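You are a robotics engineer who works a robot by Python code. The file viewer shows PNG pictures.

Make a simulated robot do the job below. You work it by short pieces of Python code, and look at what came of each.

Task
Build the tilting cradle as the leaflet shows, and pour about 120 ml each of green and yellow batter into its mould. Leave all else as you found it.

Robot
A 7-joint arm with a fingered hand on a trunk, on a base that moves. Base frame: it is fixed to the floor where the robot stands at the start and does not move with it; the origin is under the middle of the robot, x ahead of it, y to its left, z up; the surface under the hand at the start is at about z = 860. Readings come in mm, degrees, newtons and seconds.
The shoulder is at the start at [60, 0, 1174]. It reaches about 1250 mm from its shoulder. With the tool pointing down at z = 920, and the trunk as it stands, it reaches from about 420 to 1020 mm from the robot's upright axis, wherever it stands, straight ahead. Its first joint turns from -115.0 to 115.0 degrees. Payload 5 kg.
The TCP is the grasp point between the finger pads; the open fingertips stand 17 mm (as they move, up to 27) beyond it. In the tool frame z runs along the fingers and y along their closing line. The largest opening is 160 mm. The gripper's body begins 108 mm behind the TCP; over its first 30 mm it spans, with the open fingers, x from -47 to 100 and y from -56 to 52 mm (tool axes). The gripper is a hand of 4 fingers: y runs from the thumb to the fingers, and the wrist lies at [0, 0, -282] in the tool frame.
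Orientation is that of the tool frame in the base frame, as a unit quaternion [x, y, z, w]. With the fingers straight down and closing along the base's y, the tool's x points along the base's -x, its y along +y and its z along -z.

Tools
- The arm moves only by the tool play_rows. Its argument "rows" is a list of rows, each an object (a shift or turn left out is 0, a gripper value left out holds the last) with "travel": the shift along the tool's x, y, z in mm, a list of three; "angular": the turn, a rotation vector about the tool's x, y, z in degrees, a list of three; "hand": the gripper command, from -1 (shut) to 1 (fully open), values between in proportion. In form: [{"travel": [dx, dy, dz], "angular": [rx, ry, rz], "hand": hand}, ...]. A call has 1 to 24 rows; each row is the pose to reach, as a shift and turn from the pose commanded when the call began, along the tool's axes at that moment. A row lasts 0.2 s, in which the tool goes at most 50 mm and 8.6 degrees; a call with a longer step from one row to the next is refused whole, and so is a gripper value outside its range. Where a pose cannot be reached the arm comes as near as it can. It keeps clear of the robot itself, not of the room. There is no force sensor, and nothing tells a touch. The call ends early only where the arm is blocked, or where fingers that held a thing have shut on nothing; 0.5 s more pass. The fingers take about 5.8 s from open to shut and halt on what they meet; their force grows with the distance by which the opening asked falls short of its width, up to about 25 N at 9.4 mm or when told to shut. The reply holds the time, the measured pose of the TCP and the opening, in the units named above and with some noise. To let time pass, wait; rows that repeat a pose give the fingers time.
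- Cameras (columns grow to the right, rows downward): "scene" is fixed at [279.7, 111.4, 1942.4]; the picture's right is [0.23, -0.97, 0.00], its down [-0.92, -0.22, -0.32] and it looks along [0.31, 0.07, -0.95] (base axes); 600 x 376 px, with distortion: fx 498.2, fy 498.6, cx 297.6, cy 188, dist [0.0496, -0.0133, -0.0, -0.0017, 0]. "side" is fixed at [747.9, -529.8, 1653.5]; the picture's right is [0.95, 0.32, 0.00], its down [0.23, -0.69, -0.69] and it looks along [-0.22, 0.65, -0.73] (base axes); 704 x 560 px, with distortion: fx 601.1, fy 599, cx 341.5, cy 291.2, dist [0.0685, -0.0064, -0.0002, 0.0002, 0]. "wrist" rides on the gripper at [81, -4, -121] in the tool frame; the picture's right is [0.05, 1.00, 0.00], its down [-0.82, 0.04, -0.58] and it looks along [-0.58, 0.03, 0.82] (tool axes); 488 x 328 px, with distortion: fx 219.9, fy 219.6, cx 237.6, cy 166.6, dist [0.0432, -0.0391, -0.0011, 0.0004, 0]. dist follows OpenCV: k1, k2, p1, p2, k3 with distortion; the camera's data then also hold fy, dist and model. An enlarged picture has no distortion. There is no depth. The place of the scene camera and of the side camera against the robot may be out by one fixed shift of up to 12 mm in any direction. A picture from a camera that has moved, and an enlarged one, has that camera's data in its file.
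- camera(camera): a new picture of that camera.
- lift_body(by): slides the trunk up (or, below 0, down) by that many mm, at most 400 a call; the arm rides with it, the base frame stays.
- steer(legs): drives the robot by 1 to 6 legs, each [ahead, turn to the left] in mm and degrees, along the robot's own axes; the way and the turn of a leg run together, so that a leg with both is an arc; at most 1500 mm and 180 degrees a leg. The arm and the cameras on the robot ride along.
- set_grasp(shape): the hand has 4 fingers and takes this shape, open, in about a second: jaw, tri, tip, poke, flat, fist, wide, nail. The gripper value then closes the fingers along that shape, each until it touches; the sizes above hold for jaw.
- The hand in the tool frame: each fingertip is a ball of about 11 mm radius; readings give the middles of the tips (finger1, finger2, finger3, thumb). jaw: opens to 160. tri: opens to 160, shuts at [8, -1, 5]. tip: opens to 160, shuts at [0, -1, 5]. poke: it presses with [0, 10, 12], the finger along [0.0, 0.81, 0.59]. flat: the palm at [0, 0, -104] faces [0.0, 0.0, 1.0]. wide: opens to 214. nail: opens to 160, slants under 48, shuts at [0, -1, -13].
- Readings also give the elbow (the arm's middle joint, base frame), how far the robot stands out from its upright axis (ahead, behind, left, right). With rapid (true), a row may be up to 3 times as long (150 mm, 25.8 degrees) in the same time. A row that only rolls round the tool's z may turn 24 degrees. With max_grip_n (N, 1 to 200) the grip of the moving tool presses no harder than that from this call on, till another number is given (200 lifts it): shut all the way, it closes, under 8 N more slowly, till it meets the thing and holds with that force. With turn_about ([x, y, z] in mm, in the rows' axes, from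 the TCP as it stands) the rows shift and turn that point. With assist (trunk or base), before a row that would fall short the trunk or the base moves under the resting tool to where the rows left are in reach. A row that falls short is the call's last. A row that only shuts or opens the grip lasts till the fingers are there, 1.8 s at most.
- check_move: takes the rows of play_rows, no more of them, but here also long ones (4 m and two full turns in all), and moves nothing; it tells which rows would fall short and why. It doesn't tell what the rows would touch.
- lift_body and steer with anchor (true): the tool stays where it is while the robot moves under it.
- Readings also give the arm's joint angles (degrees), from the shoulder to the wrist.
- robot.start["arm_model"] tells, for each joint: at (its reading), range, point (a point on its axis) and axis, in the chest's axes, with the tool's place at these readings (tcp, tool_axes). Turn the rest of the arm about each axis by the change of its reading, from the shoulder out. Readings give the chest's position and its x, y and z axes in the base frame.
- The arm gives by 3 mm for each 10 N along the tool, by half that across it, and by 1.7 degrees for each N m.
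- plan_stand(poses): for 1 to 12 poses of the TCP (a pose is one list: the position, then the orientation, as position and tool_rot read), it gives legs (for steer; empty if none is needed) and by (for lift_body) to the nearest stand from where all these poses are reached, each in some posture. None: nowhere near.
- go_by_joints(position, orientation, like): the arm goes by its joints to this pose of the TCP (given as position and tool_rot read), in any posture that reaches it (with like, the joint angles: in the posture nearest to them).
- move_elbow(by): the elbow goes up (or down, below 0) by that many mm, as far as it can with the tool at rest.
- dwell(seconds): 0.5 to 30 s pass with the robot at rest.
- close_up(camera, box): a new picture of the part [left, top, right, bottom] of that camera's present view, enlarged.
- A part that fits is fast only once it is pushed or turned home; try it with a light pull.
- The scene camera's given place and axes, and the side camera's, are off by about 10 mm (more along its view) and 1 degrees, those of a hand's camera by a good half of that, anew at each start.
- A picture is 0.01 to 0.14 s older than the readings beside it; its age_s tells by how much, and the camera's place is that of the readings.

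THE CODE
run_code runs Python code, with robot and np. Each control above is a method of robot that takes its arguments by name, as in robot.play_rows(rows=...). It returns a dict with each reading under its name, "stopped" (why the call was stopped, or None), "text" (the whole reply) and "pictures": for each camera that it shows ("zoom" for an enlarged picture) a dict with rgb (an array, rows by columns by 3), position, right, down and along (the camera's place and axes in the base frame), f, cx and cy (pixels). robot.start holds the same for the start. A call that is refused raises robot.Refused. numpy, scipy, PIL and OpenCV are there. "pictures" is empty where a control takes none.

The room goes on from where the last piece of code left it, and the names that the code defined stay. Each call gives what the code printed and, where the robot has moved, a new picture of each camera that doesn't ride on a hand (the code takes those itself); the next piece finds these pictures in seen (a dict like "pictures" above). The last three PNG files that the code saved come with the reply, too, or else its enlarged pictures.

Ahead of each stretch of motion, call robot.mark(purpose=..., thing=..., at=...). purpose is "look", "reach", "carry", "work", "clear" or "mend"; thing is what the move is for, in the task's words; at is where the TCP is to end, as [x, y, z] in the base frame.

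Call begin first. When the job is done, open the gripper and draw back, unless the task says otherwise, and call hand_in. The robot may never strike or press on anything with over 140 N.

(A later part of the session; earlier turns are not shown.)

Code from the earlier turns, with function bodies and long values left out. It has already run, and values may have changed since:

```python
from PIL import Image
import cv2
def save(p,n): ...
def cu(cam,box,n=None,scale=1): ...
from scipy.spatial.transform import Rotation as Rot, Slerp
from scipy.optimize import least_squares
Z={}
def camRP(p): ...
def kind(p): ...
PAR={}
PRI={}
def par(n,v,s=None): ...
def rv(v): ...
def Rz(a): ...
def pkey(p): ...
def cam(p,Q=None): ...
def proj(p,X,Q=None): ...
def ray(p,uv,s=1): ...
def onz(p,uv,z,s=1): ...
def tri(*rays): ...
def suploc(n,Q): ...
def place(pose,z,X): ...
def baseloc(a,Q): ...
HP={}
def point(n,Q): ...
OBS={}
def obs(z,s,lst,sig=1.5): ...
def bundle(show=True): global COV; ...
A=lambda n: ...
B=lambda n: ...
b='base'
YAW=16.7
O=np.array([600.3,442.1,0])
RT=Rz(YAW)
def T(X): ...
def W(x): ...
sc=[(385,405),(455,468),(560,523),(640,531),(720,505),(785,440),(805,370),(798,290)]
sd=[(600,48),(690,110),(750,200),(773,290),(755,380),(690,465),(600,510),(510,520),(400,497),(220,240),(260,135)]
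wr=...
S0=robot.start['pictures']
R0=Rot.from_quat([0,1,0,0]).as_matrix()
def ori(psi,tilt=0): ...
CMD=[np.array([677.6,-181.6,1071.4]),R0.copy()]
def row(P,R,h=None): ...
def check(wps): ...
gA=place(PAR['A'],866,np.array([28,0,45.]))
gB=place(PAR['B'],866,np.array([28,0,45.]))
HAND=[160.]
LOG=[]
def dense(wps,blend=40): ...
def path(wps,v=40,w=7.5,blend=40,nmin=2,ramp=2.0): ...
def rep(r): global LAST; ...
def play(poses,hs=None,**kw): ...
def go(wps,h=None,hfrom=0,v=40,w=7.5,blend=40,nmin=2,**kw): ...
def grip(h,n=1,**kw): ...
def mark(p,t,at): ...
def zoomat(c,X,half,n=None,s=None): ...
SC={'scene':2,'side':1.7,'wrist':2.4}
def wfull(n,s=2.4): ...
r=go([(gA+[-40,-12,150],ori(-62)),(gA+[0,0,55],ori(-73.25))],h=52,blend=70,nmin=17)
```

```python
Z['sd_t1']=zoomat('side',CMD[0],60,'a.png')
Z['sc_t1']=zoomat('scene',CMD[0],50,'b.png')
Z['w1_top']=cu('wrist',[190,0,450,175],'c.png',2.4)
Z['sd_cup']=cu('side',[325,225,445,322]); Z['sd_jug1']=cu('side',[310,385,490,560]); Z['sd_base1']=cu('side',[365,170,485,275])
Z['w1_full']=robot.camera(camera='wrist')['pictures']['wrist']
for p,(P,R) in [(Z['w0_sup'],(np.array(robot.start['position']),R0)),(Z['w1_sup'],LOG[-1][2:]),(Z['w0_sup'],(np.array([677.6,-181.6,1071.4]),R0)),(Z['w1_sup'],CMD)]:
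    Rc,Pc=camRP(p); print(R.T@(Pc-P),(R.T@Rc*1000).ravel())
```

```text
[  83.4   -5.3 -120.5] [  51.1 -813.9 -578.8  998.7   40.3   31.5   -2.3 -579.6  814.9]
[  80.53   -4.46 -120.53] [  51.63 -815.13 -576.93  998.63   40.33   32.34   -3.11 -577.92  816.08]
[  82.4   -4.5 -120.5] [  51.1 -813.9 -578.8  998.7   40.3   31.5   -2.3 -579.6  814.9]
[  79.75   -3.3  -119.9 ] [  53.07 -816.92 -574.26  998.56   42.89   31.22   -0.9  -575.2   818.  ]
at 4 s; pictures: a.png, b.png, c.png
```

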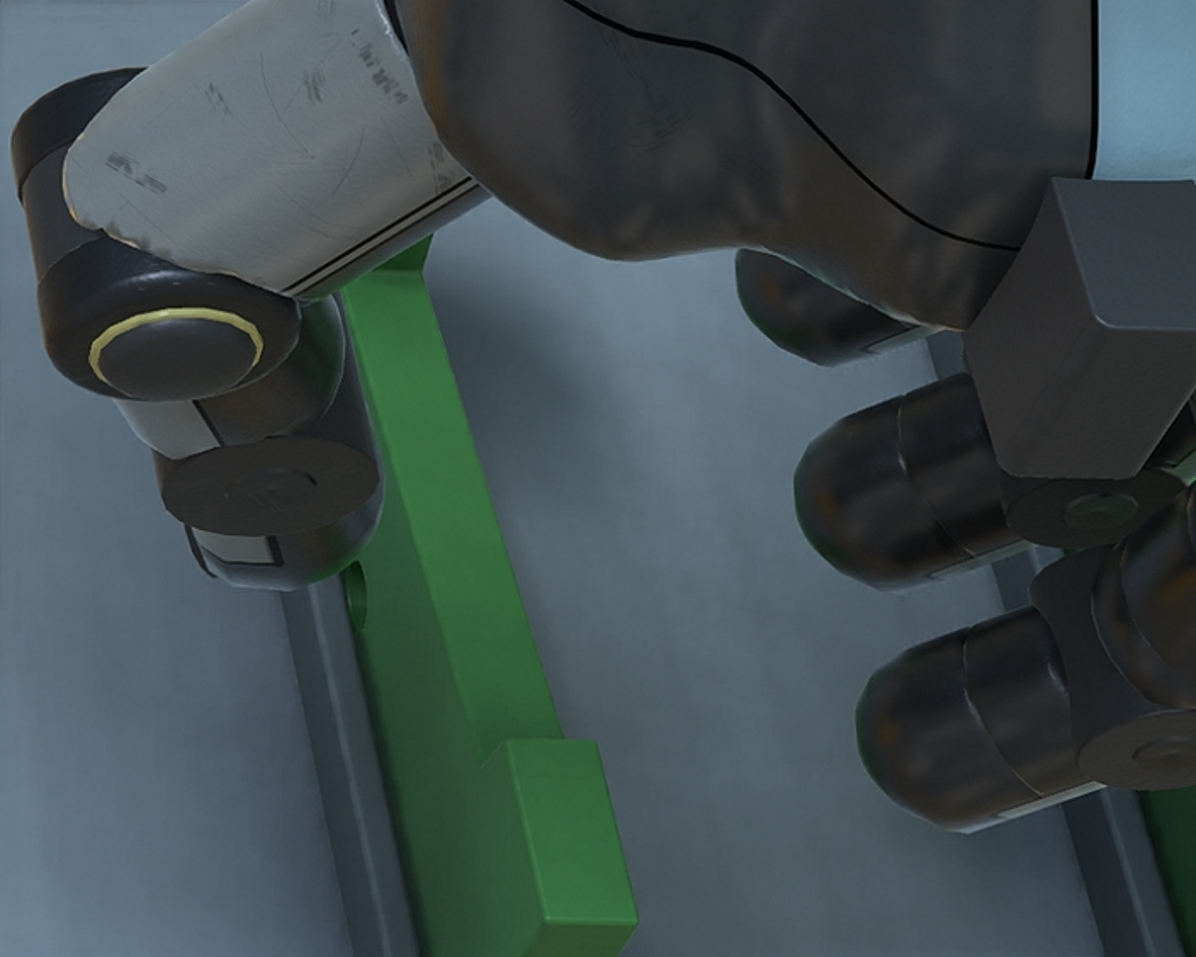

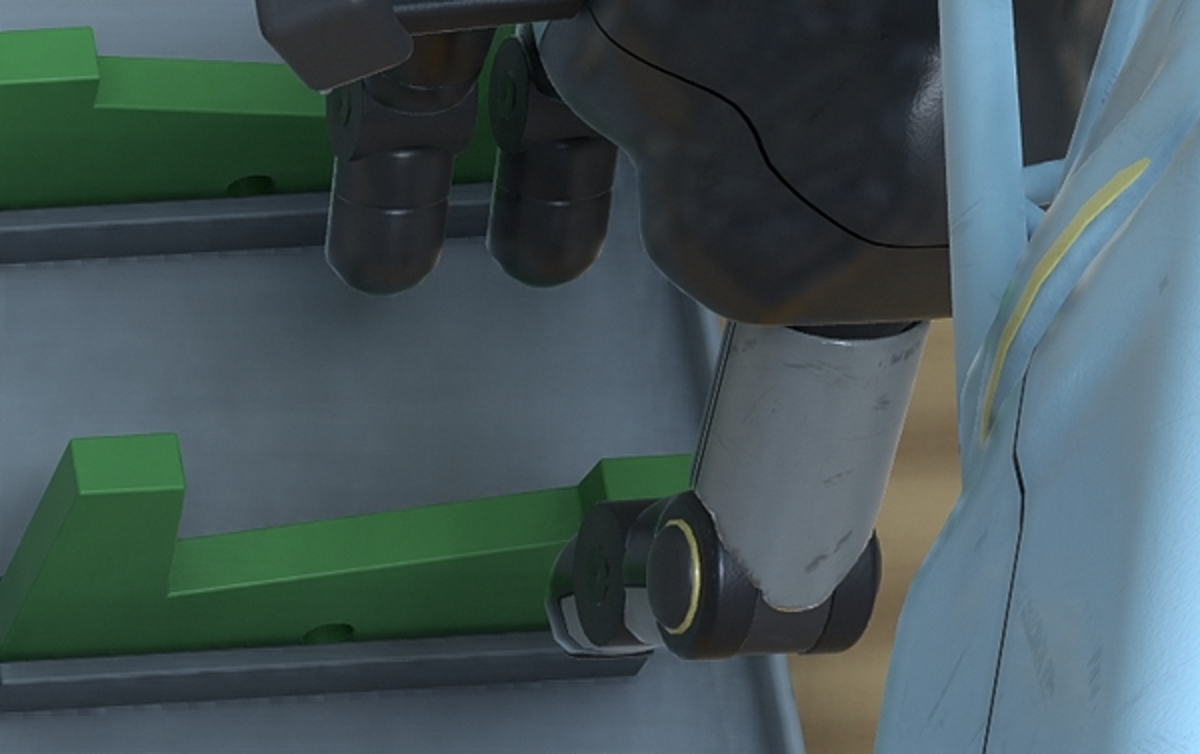

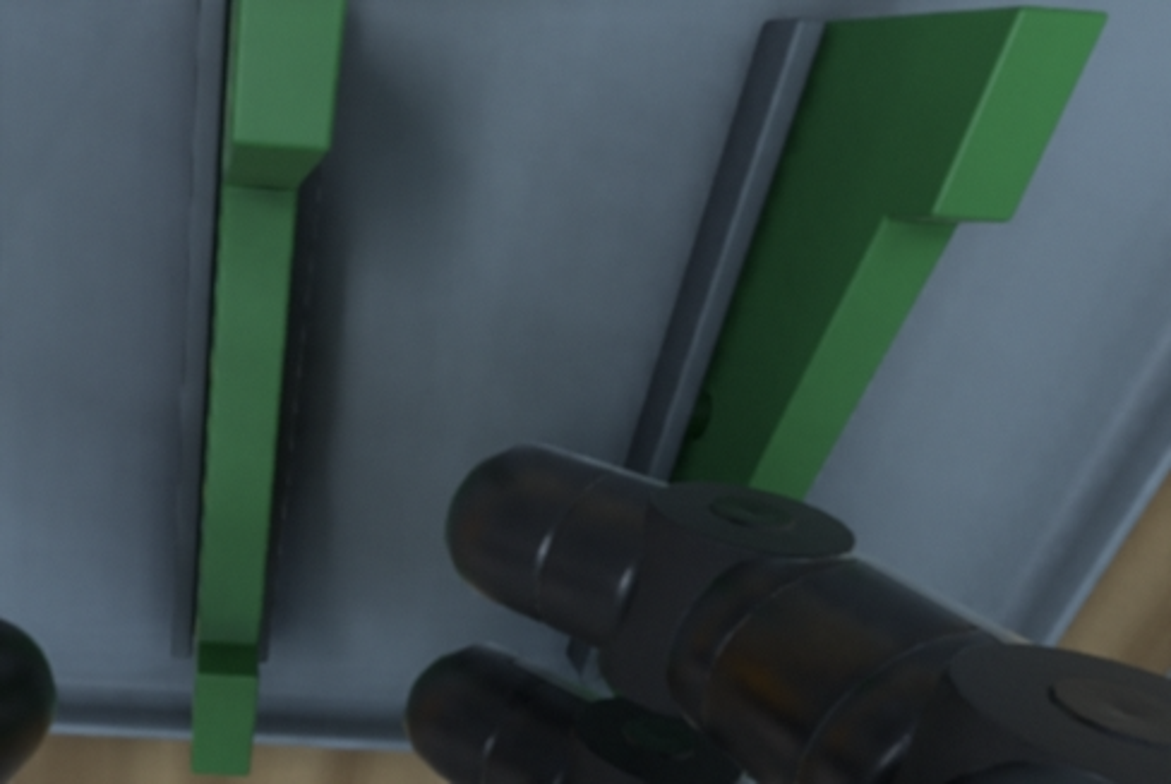

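```python
RCN=Rot.from_matrix(np.array([[51.4,-815.2,-577.0],[998.65,40.3,32.0],[-2.7,-577.9,816.1]])/1000).as_matrix(); PCN=np.array([81,-4.2,-120.8])
def stop(name,pic=None,cmd=None,rd=None):
    cmd=cmd or CMD; rd=rd or LOG[-1][2:]
    pic=pic or robot.camera(camera='wrist')['pictures']['wrist']
    Rc,Pc=camRP(pic); Rp=Rot.from_matrix(Rc).as_matrix()@RCN.T
    R=Rot.from_matrix(np.array([cmd[1],rd[1],Rp])).mean().as_matrix(); Pp=Pc-R@PCN
    P=(cmd[0]+rd[0]+Pp)/3
    print('stop',name,'read-cmd',rd[0]-cmd[0],'pic-cmd',Pp-cmd[0],np.degrees(Rot.from_matrix(Rp@cmd[1].T).as_rotvec()))
    HP[name]=(P,R,'e_'+name); par('e_'+name,[0]*6,[.5,.5,.5,.1,.1,.1]); STOPC[name]=(cmd[0].copy(),cmd[1].copy())
STOPC={}
def handpose(name,Q=None):
    Q=Q or PAR; P,R,k=HP[name]; e=Q[k]; return P+e[:3],rv(e[3:])@R
def cam(p,Q=None):
    Q=Q or PAR; k=kind(p); d=Q[k]
    if k=='wrist' and 'stop' in p:
        P,R=handpose(p['stop'],Q); P=P+R@PCN; R=R@RCN
    else: R,P=camRP(p)
    return R@rv(d[3:]), P+R@d[:3]
def obs(z,s,lst,sig=1.5,st=None):
    p=Z[z]
    if st: p['stop']=st
    OBS[z]=[(o[0],(np.array(o[1],float)+.5)/s-.5,(o[2] if len(o)>2 else sig)/s) for o in lst]
    for n,uv,*_ in lst:
        if n[0]=='f' and 'f_'+n[1] not in PAR: par('f_'+n[1],onz(p,uv,900,s))
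        if n[0]=='t' and 't_'+n[1] not in PAR: par('t_'+n[1],onz(p,uv,860,s)[:2])
for k in [k for k in PAR if k.startswith('n_')]: PAR.pop(k); PRI.pop(k)
stop('s0',Z['w0_sup'],[np.array([677.6,-181.6,1071.4]),R0],(np.array(robot.start['position']),R0)); Z['w0_sup']['stop']='s0'; Z['w0_jug']['stop']='s0'
stop('s1')
par('h_f1a',[29.7,36.3,6],.7); par('h_f2a',[0,36.3,6],.7); par('h_f3a',[-29.7,36.3,6],.7); par('h_tha',[0,-39.5,3.9],.7)
par('h_boxa',[-75,-10,-150],20); par('h_boxb',[-75,10,-150],20)
H=lambda n,s:('hand',n,s)
obs('sd_t1',1.7,[(H('f2a','s1'),(884,498),4),(H('f3a','s1'),(948,735),4),(H('boxa','s1'),(1098,325),3)])
obs('sd_h1',1.7,[(H('boxb','s1'),(910,462),2)])
obs('sd_hand0',1.7,[(H('boxa','s0'),(922,275),2),(H('boxb','s0'),(936,229),2)])
obs('sc_t1',2,[(H('f1a','s1'),(386,236),3),(H('f2a','s1'),(547,228),3)])
obs('w1_sup',2.4,[(H('f1a','s1'),(762,228),3),(H('f2a','s1'),(724,355),3),(H('f3a','s1'),(696,457),3),(H('tha','s1'),(386,338),4)],st='s1')
obs('w1_top',2.4,[(A('Ti-'),(233,143)),(A('Ti+'),(330,149)),(A('lo-'),(222,185)),(A('lo+'),(298,190)),(A('hi-'),(198,642)),(A('hi+'),(258,645)),(A('Si-'),(196,673)),(A('Si+'),(257,676)),(A('So-'),(192,772)),(A('So+'),(250,775)),
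  (B('So+'),(1021,7)),(B('So-'),(1107,12)),(B('Si-'),(1009,221)),(B('Si+'),(931,217)),(B('hi+'),(884,219))],2.5,st='s1')
PRI['sup']=(np.array([130,12,79,20,58.6,23.5,-37,35,40,48.5]),np.array([.5,1,5,5,5,5,5,5,5,5]))
bundle()
for k in 'ABM': print(k,T(np.r_[PAR[k][:2],866]))
for n,k in [('a.png','sd_cup'),('b.png','sd_jug1'),('c.png','sd_base1')]:
    im=Image.fromarray(np.array(Z[k]['rgb'],dtype=np.uint8)); im.resize((int(im.width*1.7),int(im.height*1.7)),Image.BICUBIC).save(n)
```

```text
stop s0 read-cmd [1.  0.8 0. ] pic-cmd [-1.31 -0.32 -0.24] [-0.02 -0.12 -0.02]
stop s1 read-cmd [ 1.06 -0.09 -0.9 ] pic-cmd [ 1.06 -0.72 -1.08] [0.14 0.17 0.1 ]
sc_sup rms 0.61 []
sd_sup rms 0.53 []
w0_sup rms 0.57 []
sd_mould rms 0.42 []
sc_mould rms 0.35 []
sd_pin rms 0.17 []
sc_bL rms 0.39 []
sc_bR rms 0.53 []
sd_leaf rms 0.45 []
sc_leaf rms 0.24 []
sd_t1 rms 0.28 []
sd_h1 rms 0.17 []
sd_hand0 rms 0.17 []
sc_t1 rms 0.51 []
w1_sup rms 0.74 []
w1_top rms 0.56 []
scene [-9.21  0.31  3.71 -0.03 -0.4   0.24] +- [2.78 2.78 3.62 0.12 0.12 0.21]
side [ -3.4    0.92 -13.99   0.45   0.65   0.45] +- [1.85 1.75 2.5  0.1  0.17 0.17]
wrist [-4.32 -0.38  5.   -0.3   0.09 -0.77] +- [0.67 0.58 0.81 0.12 0.15 0.2 ]
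sup [129.58  11.58  78.96  19.68  58.58  23.5  -37.09  35.07  39.86  48.49] +- [0.37 0.1  0.44 0.15 0.42 0.15 0.18 0.42 0.2  0.46]
ztray [866.95] +- [0.92]
ztab [863.86] +- [1.54]
A [886.09 -90.9  -73.09] +- [0.63 0.59 0.23]
B [981.78 -61.63 106.93] +- [0.79 0.8  0.24]
M [796.66 133.    16.96] +- [1.31 1.02 0.22]
mould [ 75.42 219.71  69.01   7.83] +- [0.33 0.73 0.49 0.15]
base [600.28 438.4   16.68] +- [2.57 2.06 0.22]
bd [154.5  279.01  16.44  70.02   6.57   9.8   49.85  27.18  66.1    9.62  15.83  11.15] +- [0.63 1.04 0.77 0.25 0.11 0.15 0.19 0.39 0.25 0.18 0.1  0.36]
hole [-0.  15.2] +- [0.01 0.52]
f_pL [918.78 212.28 930.09] +- [1.58 1.34 1.07]
f_pR [945.19 126.19 930.09] +- [1.3  1.16 1.02]
f_l_tl [ 783.    777.72 1127.57] +- [3.83 3.44 2.24]
f_l_bl [639.   735.91 867.6 ] +- [3.7  3.46 2.72]
f_l_gtr [ 886.38  380.42 1100.8 ] +- [2.32 1.97 1.56]
f_l_gtl [ 771.06  764.81 1101.63] +- [3.74 3.35 2.17]
f_l_x1 [746.44 617.85 987.87] +- [3.2  2.82 2.11]
f_l_x2 [784.68 490.24 987.26] +- [2.73 2.35 1.89]
f_l_br [759.66 333.51 868.42] +- [2.2  1.93 1.99]
f_l_foot [943.89 388.6  865.14] +- [2.41 2.19 2.08]
e_s0 [-0.16 -0.04  0.06  0.01 -0.02 -0.  ] +- [0.47 0.48 0.45 0.09 0.09 0.09]
e_s1 [ 0.17  0.04 -0.12  0.    0.01  0.02] +- [0.47 0.48 0.45 0.09 0.1  0.09]
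h_f1a [29.95 36.54  5.92] +- [0.52 0.54 0.65]
h_f2a [ 0.13 36.23  5.74] +- [0.47 0.48 0.59]
h_f3a [-30.08  36.13   6.1 ] +- [0.51 0.49 0.59]
h_tha [  0.31 -39.13   4.19] +- [0.64 0.61 0.69]
h_boxa [ -64.68   -7.03 -156.21] +- [0.82 0.91 1.87]
h_boxb [ -65.3     5.52 -157.71] +- [0.83 0.98 1.89]
A [ 120.58 -592.64  866.  ]
B [ 220.64 -592.1   866.  ]
M [  99.26 -352.49  866.  ]
at 4 s; pictures: a.png, b.png, c.png
```

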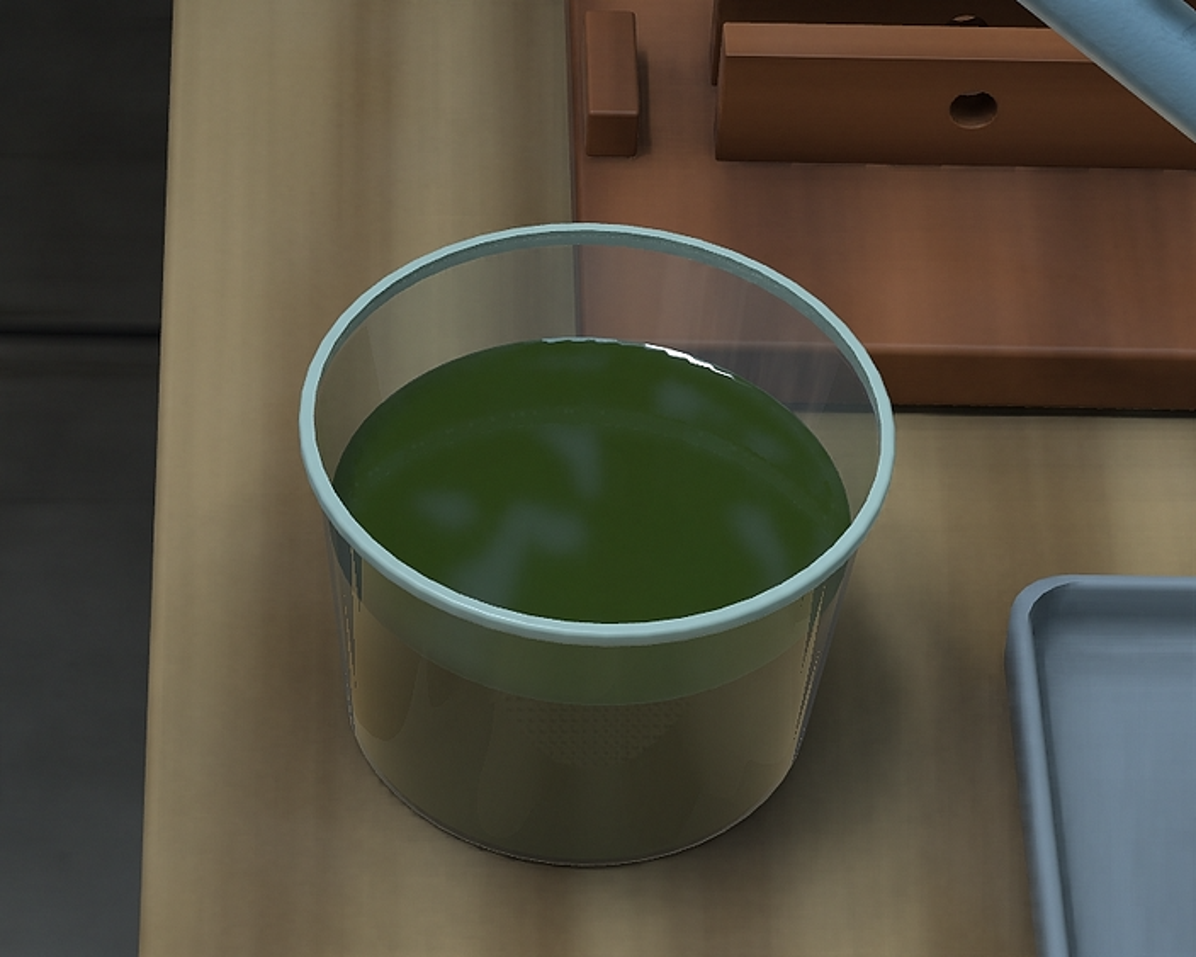

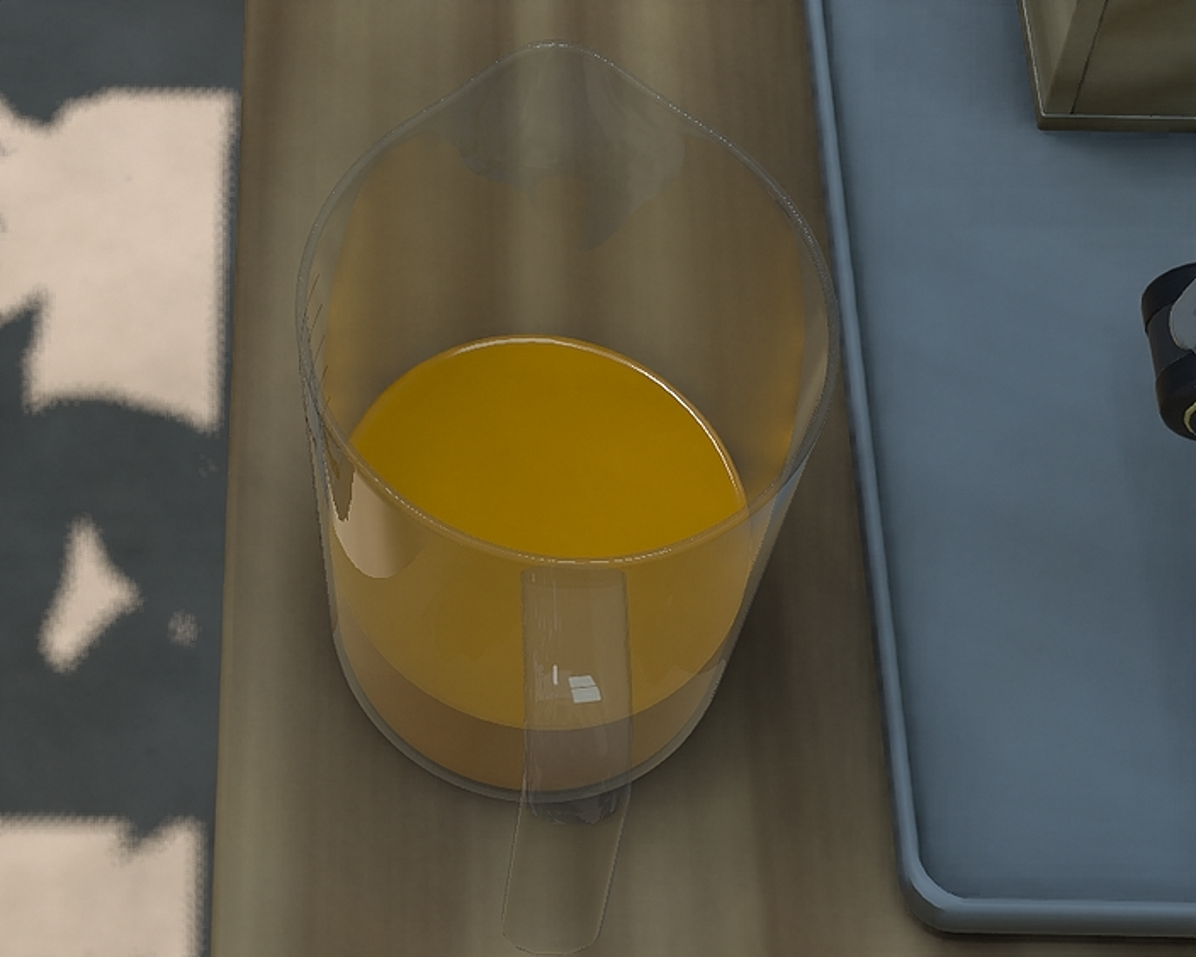

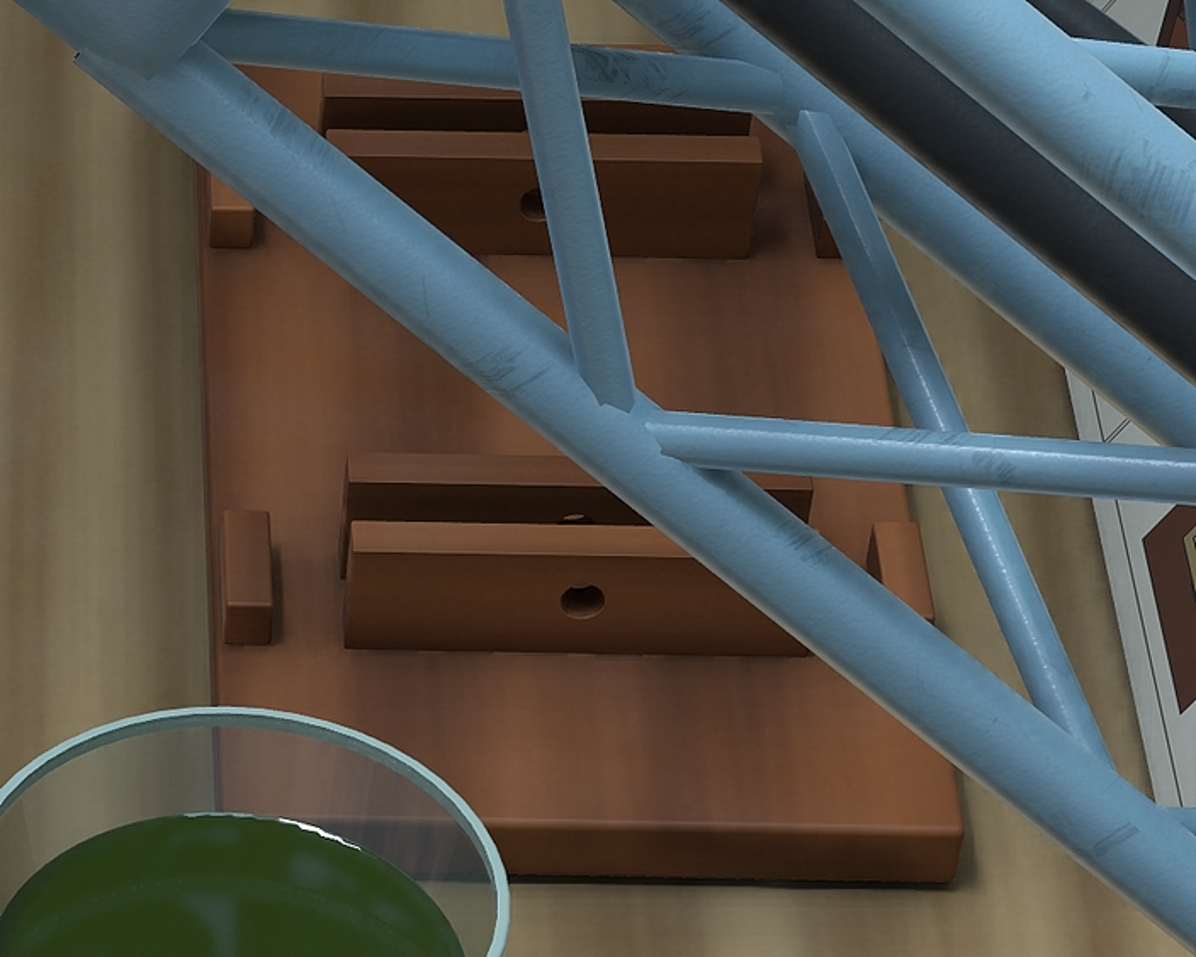

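```python
obs('sd_base1',1.7,[((b,'k',-1,-1,0,-1,1),(352,521)),((b,'k',-1,-1,1,-1,1),(352,552)),((b,'k',-1,-1,1,-1,0),(345,648)),((b,'k',-1,-1,1,1,0),(807,656)),((b,'k',-1,1,1,-1,1),(348,453)),((b,'k',-1,1,0,-1,1),(348,482)),((b,'k',-1,1,0,1,1),(813,490)),((b,'h',-1,-1,1),(583,601)),
 ((b,'k',1,-1,0,1,1),(757,137)),((b,'k',1,-1,1,1,1),(762,164)),((b,'k',1,-1,1,1,0),(749,258)),((b,'k',1,-1,0,-1,1),(327,129)),((b,'s',-1,-1,1,1,1),(224,510)),((b,'s',-1,-1,0,1,1),(269,511)),((b,'s',-1,-1,0,-1,1),(272,604)),((b,'s',-1,-1,1,-1,1),(225,603)),((b,'s',-1,-1,0,-1,0),(271,644)),((b,'s',1,-1,0,-1,0),(252,248)),((b,'s',1,-1,1,-1,1),(210,208)),((b,'s',-1,1,0,1,1),(872,521)),((b,'s',-1,1,1,1,1),(917,522)),((b,'c',1,-1,1),(964,831)),((b,'c',1,-1,0),(955,885))])
bundle(False)
for k in ['A','B','base','bd','ztab','ztray','hole']: print(k,PAR[k],COV[k])
RA=ori(PAR['A'][2])
gA=place(PAR['A'],PAR['ztray'][0],np.array([28,1.3,45.]))+[-.6,.2,.5]
go([(gA,RA)],h=30,v=18)
Z['w2']=cu('wrist',[120,40,380,215],'a.png',2.4)
Z['sd_t2']=zoomat('side',CMD[0],70,'b.png')
Z['sc_t2']=zoomat('scene',CMD[0],50,'c.png')
```

```text
A [886.13 -90.9  -73.08] [0.63 0.59 0.23]
B [981.82 -61.6  106.93] [0.79 0.8  0.24]
base [600.16 438.39  16.7 ] [2.55 2.02 0.22]
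bd [154.73 279.38  16.34  70.05   6.56   9.83  49.84  27.23  65.99   9.77  15.8   11.27] [0.55 0.96 0.43 0.23 0.1  0.13 0.17 0.22 0.22 0.15 0.09 0.21]
ztab [863.91] [1.08]
ztray [866.9] [0.91]
hole [ 0.   14.91] [0.01 0.36]
rows 5
t 5.4 stop None T [ 120.03 -620.25  912.3 ] err(base) [-1.42 -0.39 -0.1 ] [ 0.25 -0.04 -0.09] w 30.4 
  j [10.6, 56.0, 4.7, 68.5, -4.5, 55.7, -22.3] tips [[29.9, 25.1, 5.6], [0.1, 24.4, 6.2], [-30.4, 25.5, 5.3], [0.4, -25.1, 2.8]] trunk [-529.0, 461.0]
at 5 s; pictures: scene, side, a.png, b.png, c.png
```

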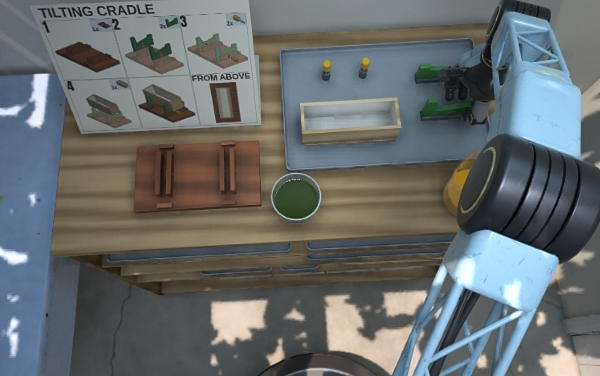

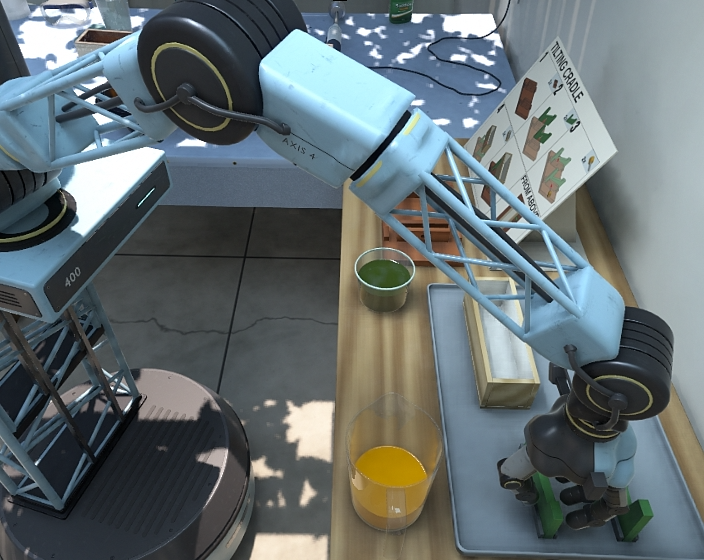

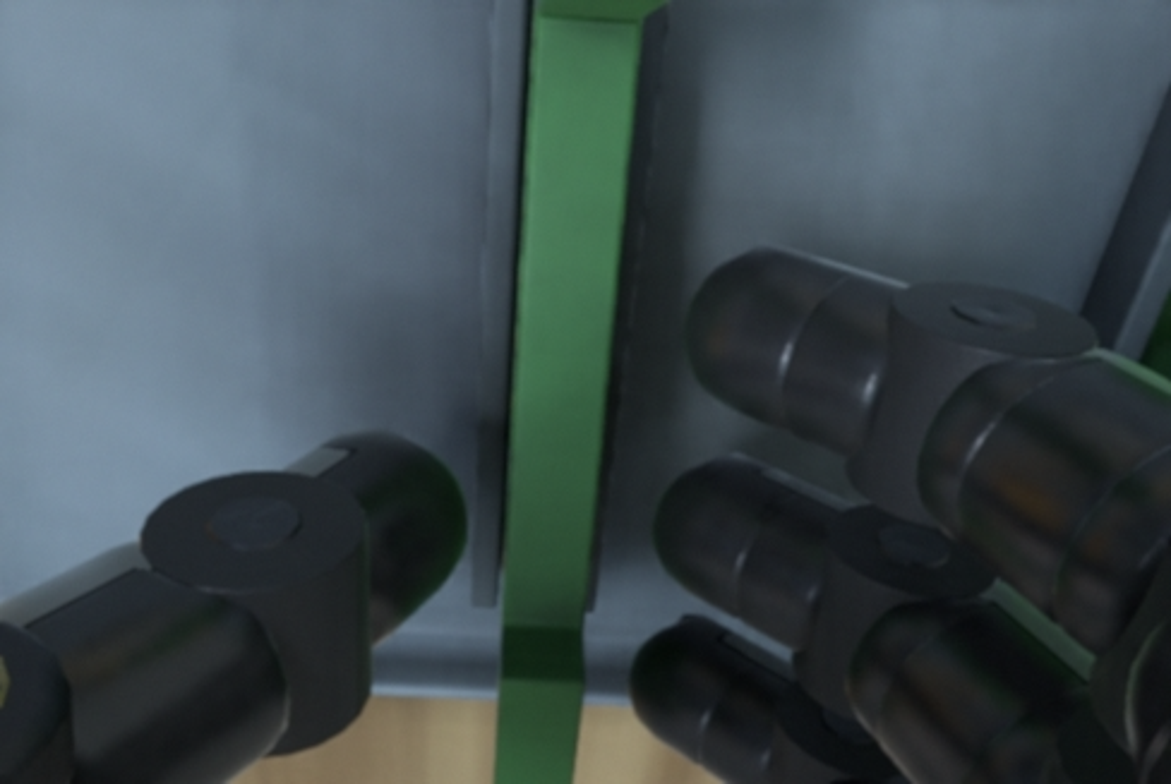

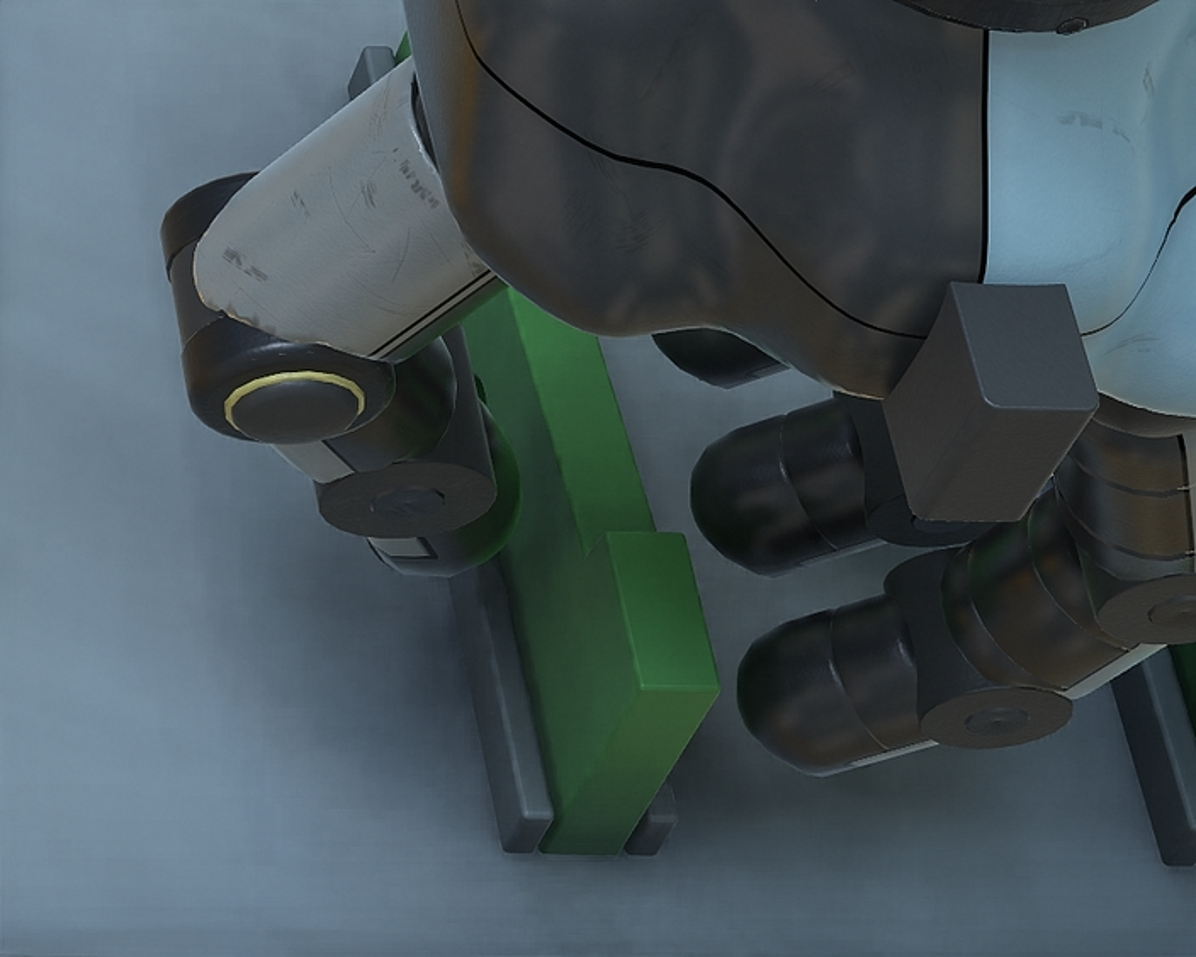

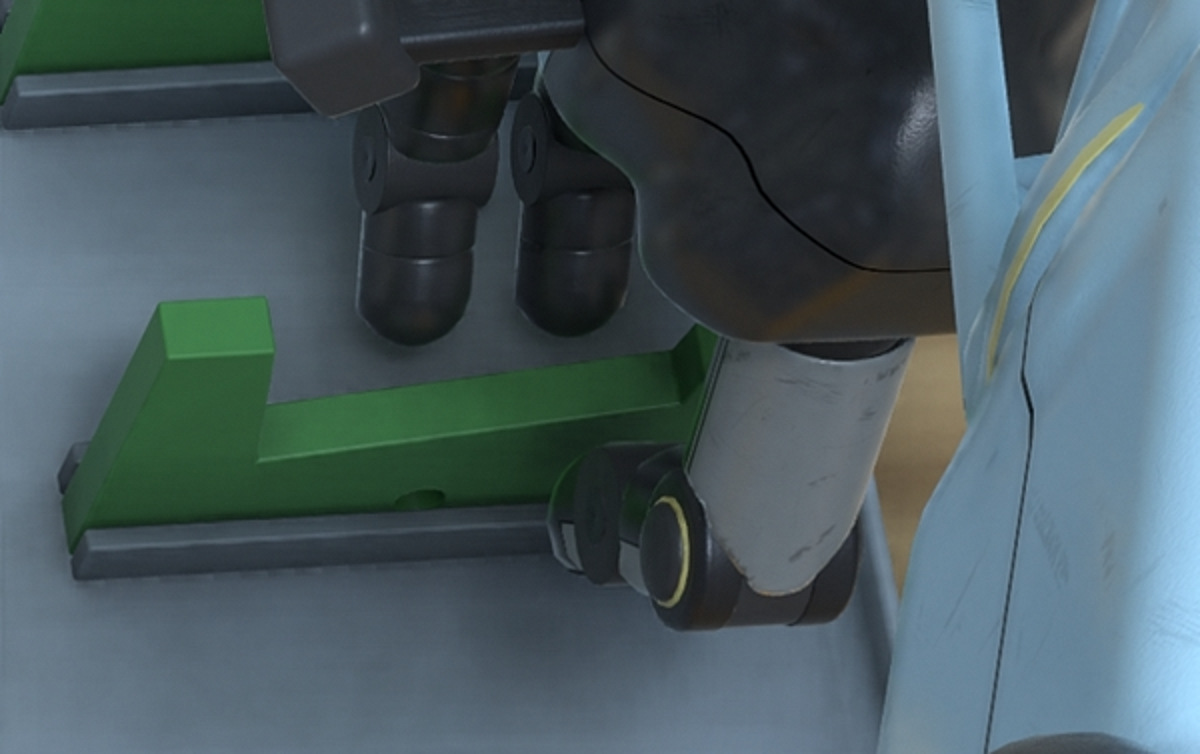

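```python
stop('s2')
obs('w2',2.4,[(A('lo-'),(532,14)),(A('lo+'),(641,21)),(A('hi-'),(503,623)),(A('hi+'),(582,628)),(A('Si-'),(500,676)),(A('Si+'),(583,680))],2.5,st='s2')
obs('sd_t2',1.7,[(H('boxa','s2'),(986,406),3),(H('boxb','s2'),(1097,408),3)])
P=CMD[0]-CMD[1][:,1]*1.2
play([(P,CMD[1])]*2,[0,0],max_grip_n=16)
Z['w3']=cu('wrist',[100,0,420,230],'a.png',2.4)
Z['sd_t3']=zoomat('side',CMD[0],70,'b.png')
Z['sc_t3']=zoomat('scene',CMD[0],50,'c.png')
```

```text
stop s2 read-cmd [-1.42 -0.39 -0.1 ] pic-cmd [-1.04  0.52 -0.1 ] [ 0.17  0.13 -0.03]
t 6.3 stop None T [ 120.22 -620.31  912.  ] err(base) [-0.07 -0.04 -0.4 ] [ 0.25 -0.04 -0.09] w 12.4 
  j [10.6, 56.0, 4.7, 68.5, -4.5, 55.7, -22.3] tips [[30.4, 16.2, 6.1], [-0.2, 15.6, 5.6], [-30.0, 15.7, 7.0], [0.3, -18.4, 4.2]] trunk [-529.0, 461.0]
at 6 s; pictures: scene, side, a.png, b.png, c.png
```

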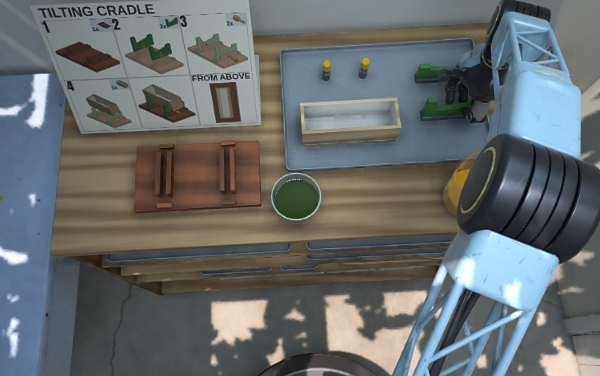

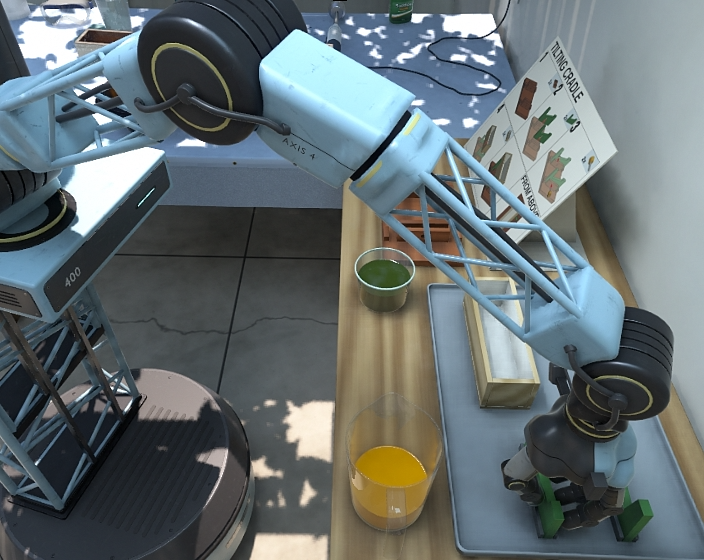

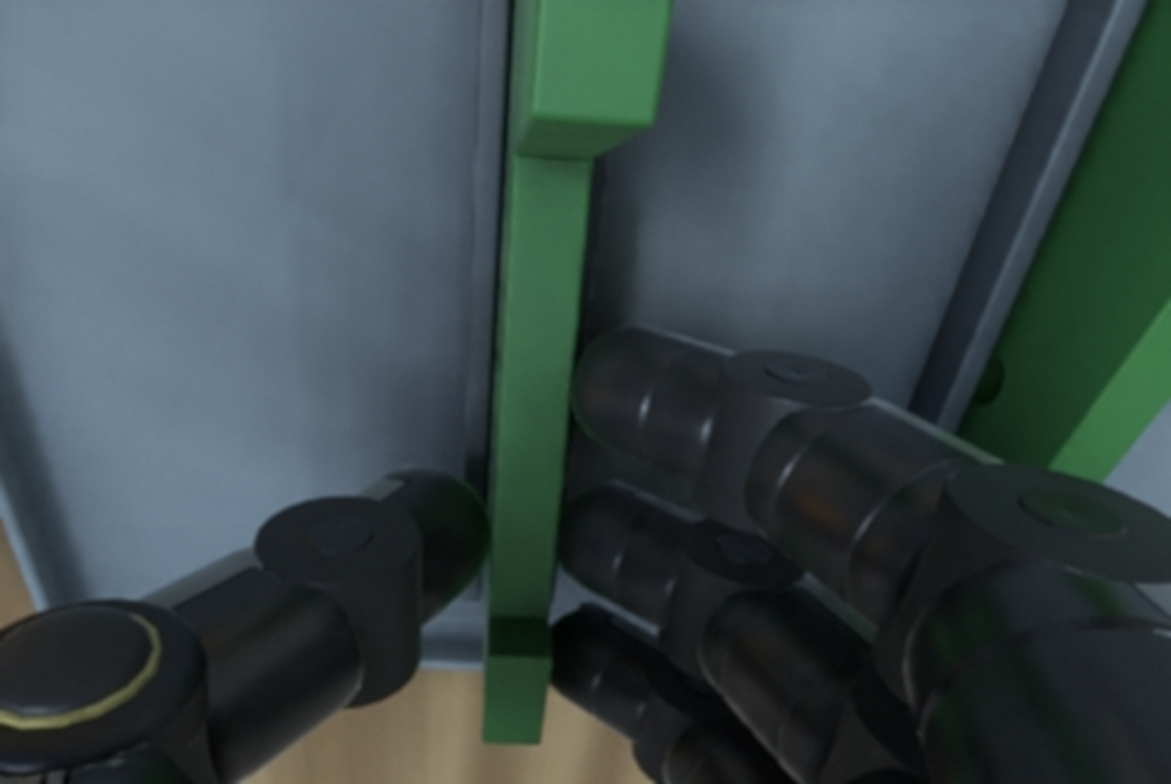

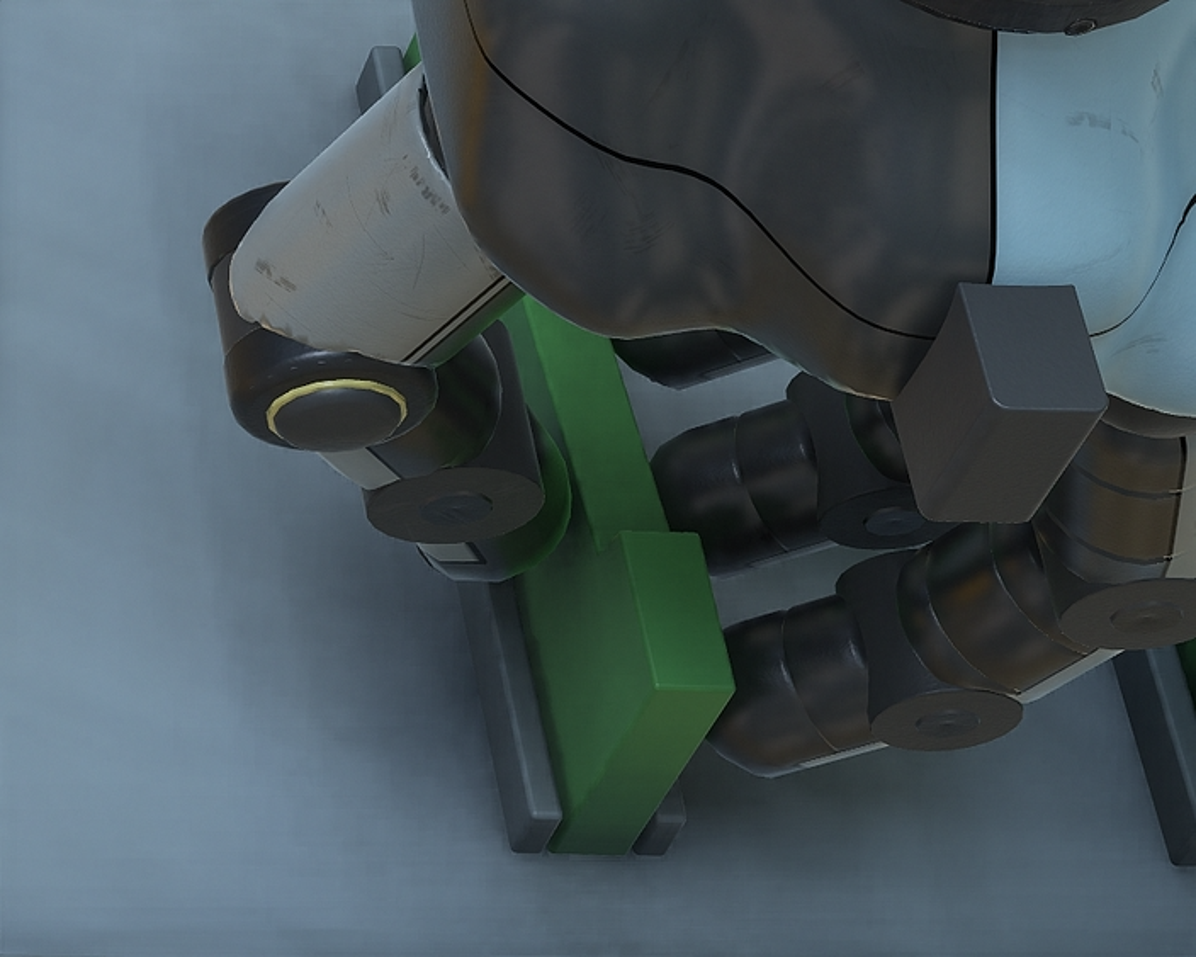

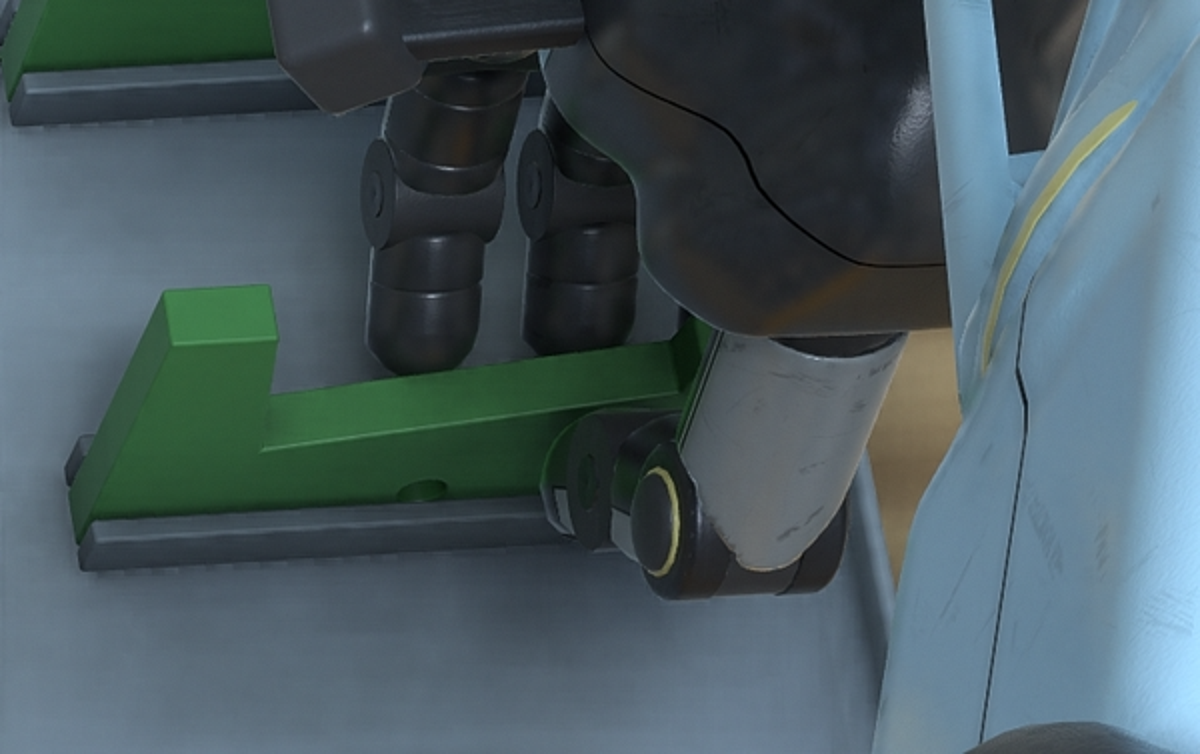

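```python
def BW(x,k='base'): return place(PAR[k],PAR['ztab'][0],np.array(x,float))
def BT(X,k='base'): return (np.array(X)-np.r_[PAR[k][:2],PAR['ztab']])@Rz(PAR[k][2])
RB_=ori(PAR['base'][2])
tgt=BW([28,70+1.3,16.3+45])
mark('carry','green support',tgt)
p0=CMD[0].copy()
ps=path([(p0+[0,0,30],RA)],v=15,ramp=1)[:-1]
old=list(CMD); CMD[0]=ps[-1][0]
ps+=path([(p0+[0,0,105],RA),(W([50,-250,1025]),ori(-10)),(tgt+[0,0,85],RB_),(tgt+[0,0,36],RB_)],v=47,w=8,blend=60,ramp=2)
CMD[0]=old[0]; print(len(ps))
play(ps)
Z['w4']=wfull('a.png')
Z['sd_t4']=zoomat('side',BW([0,70,70]),60,'b.png')
Z['sc_t4']=zoomat('scene',BW([0,70,70]),70,'c.png')
```

```text
22
t 11.4 stop None T [ 27.99  66.15 961.6 ] err(base) [ 1.6  -1.23  0.39] [-0.03  0.23  0.1 ] w 9.3 
  j [-26.1, 46.0, 26.0, 87.2, -23.3, 52.3, -47.1] tips [[30.4, 14.1, 6.4], [0.0, 13.4, 5.7], [-30.7, 14.2, 5.9], [-0.1, -16.1, 3.8]] trunk [-529.0, 461.0]
at 11 s; pictures: scene, side, a.png, b.png, c.png
```

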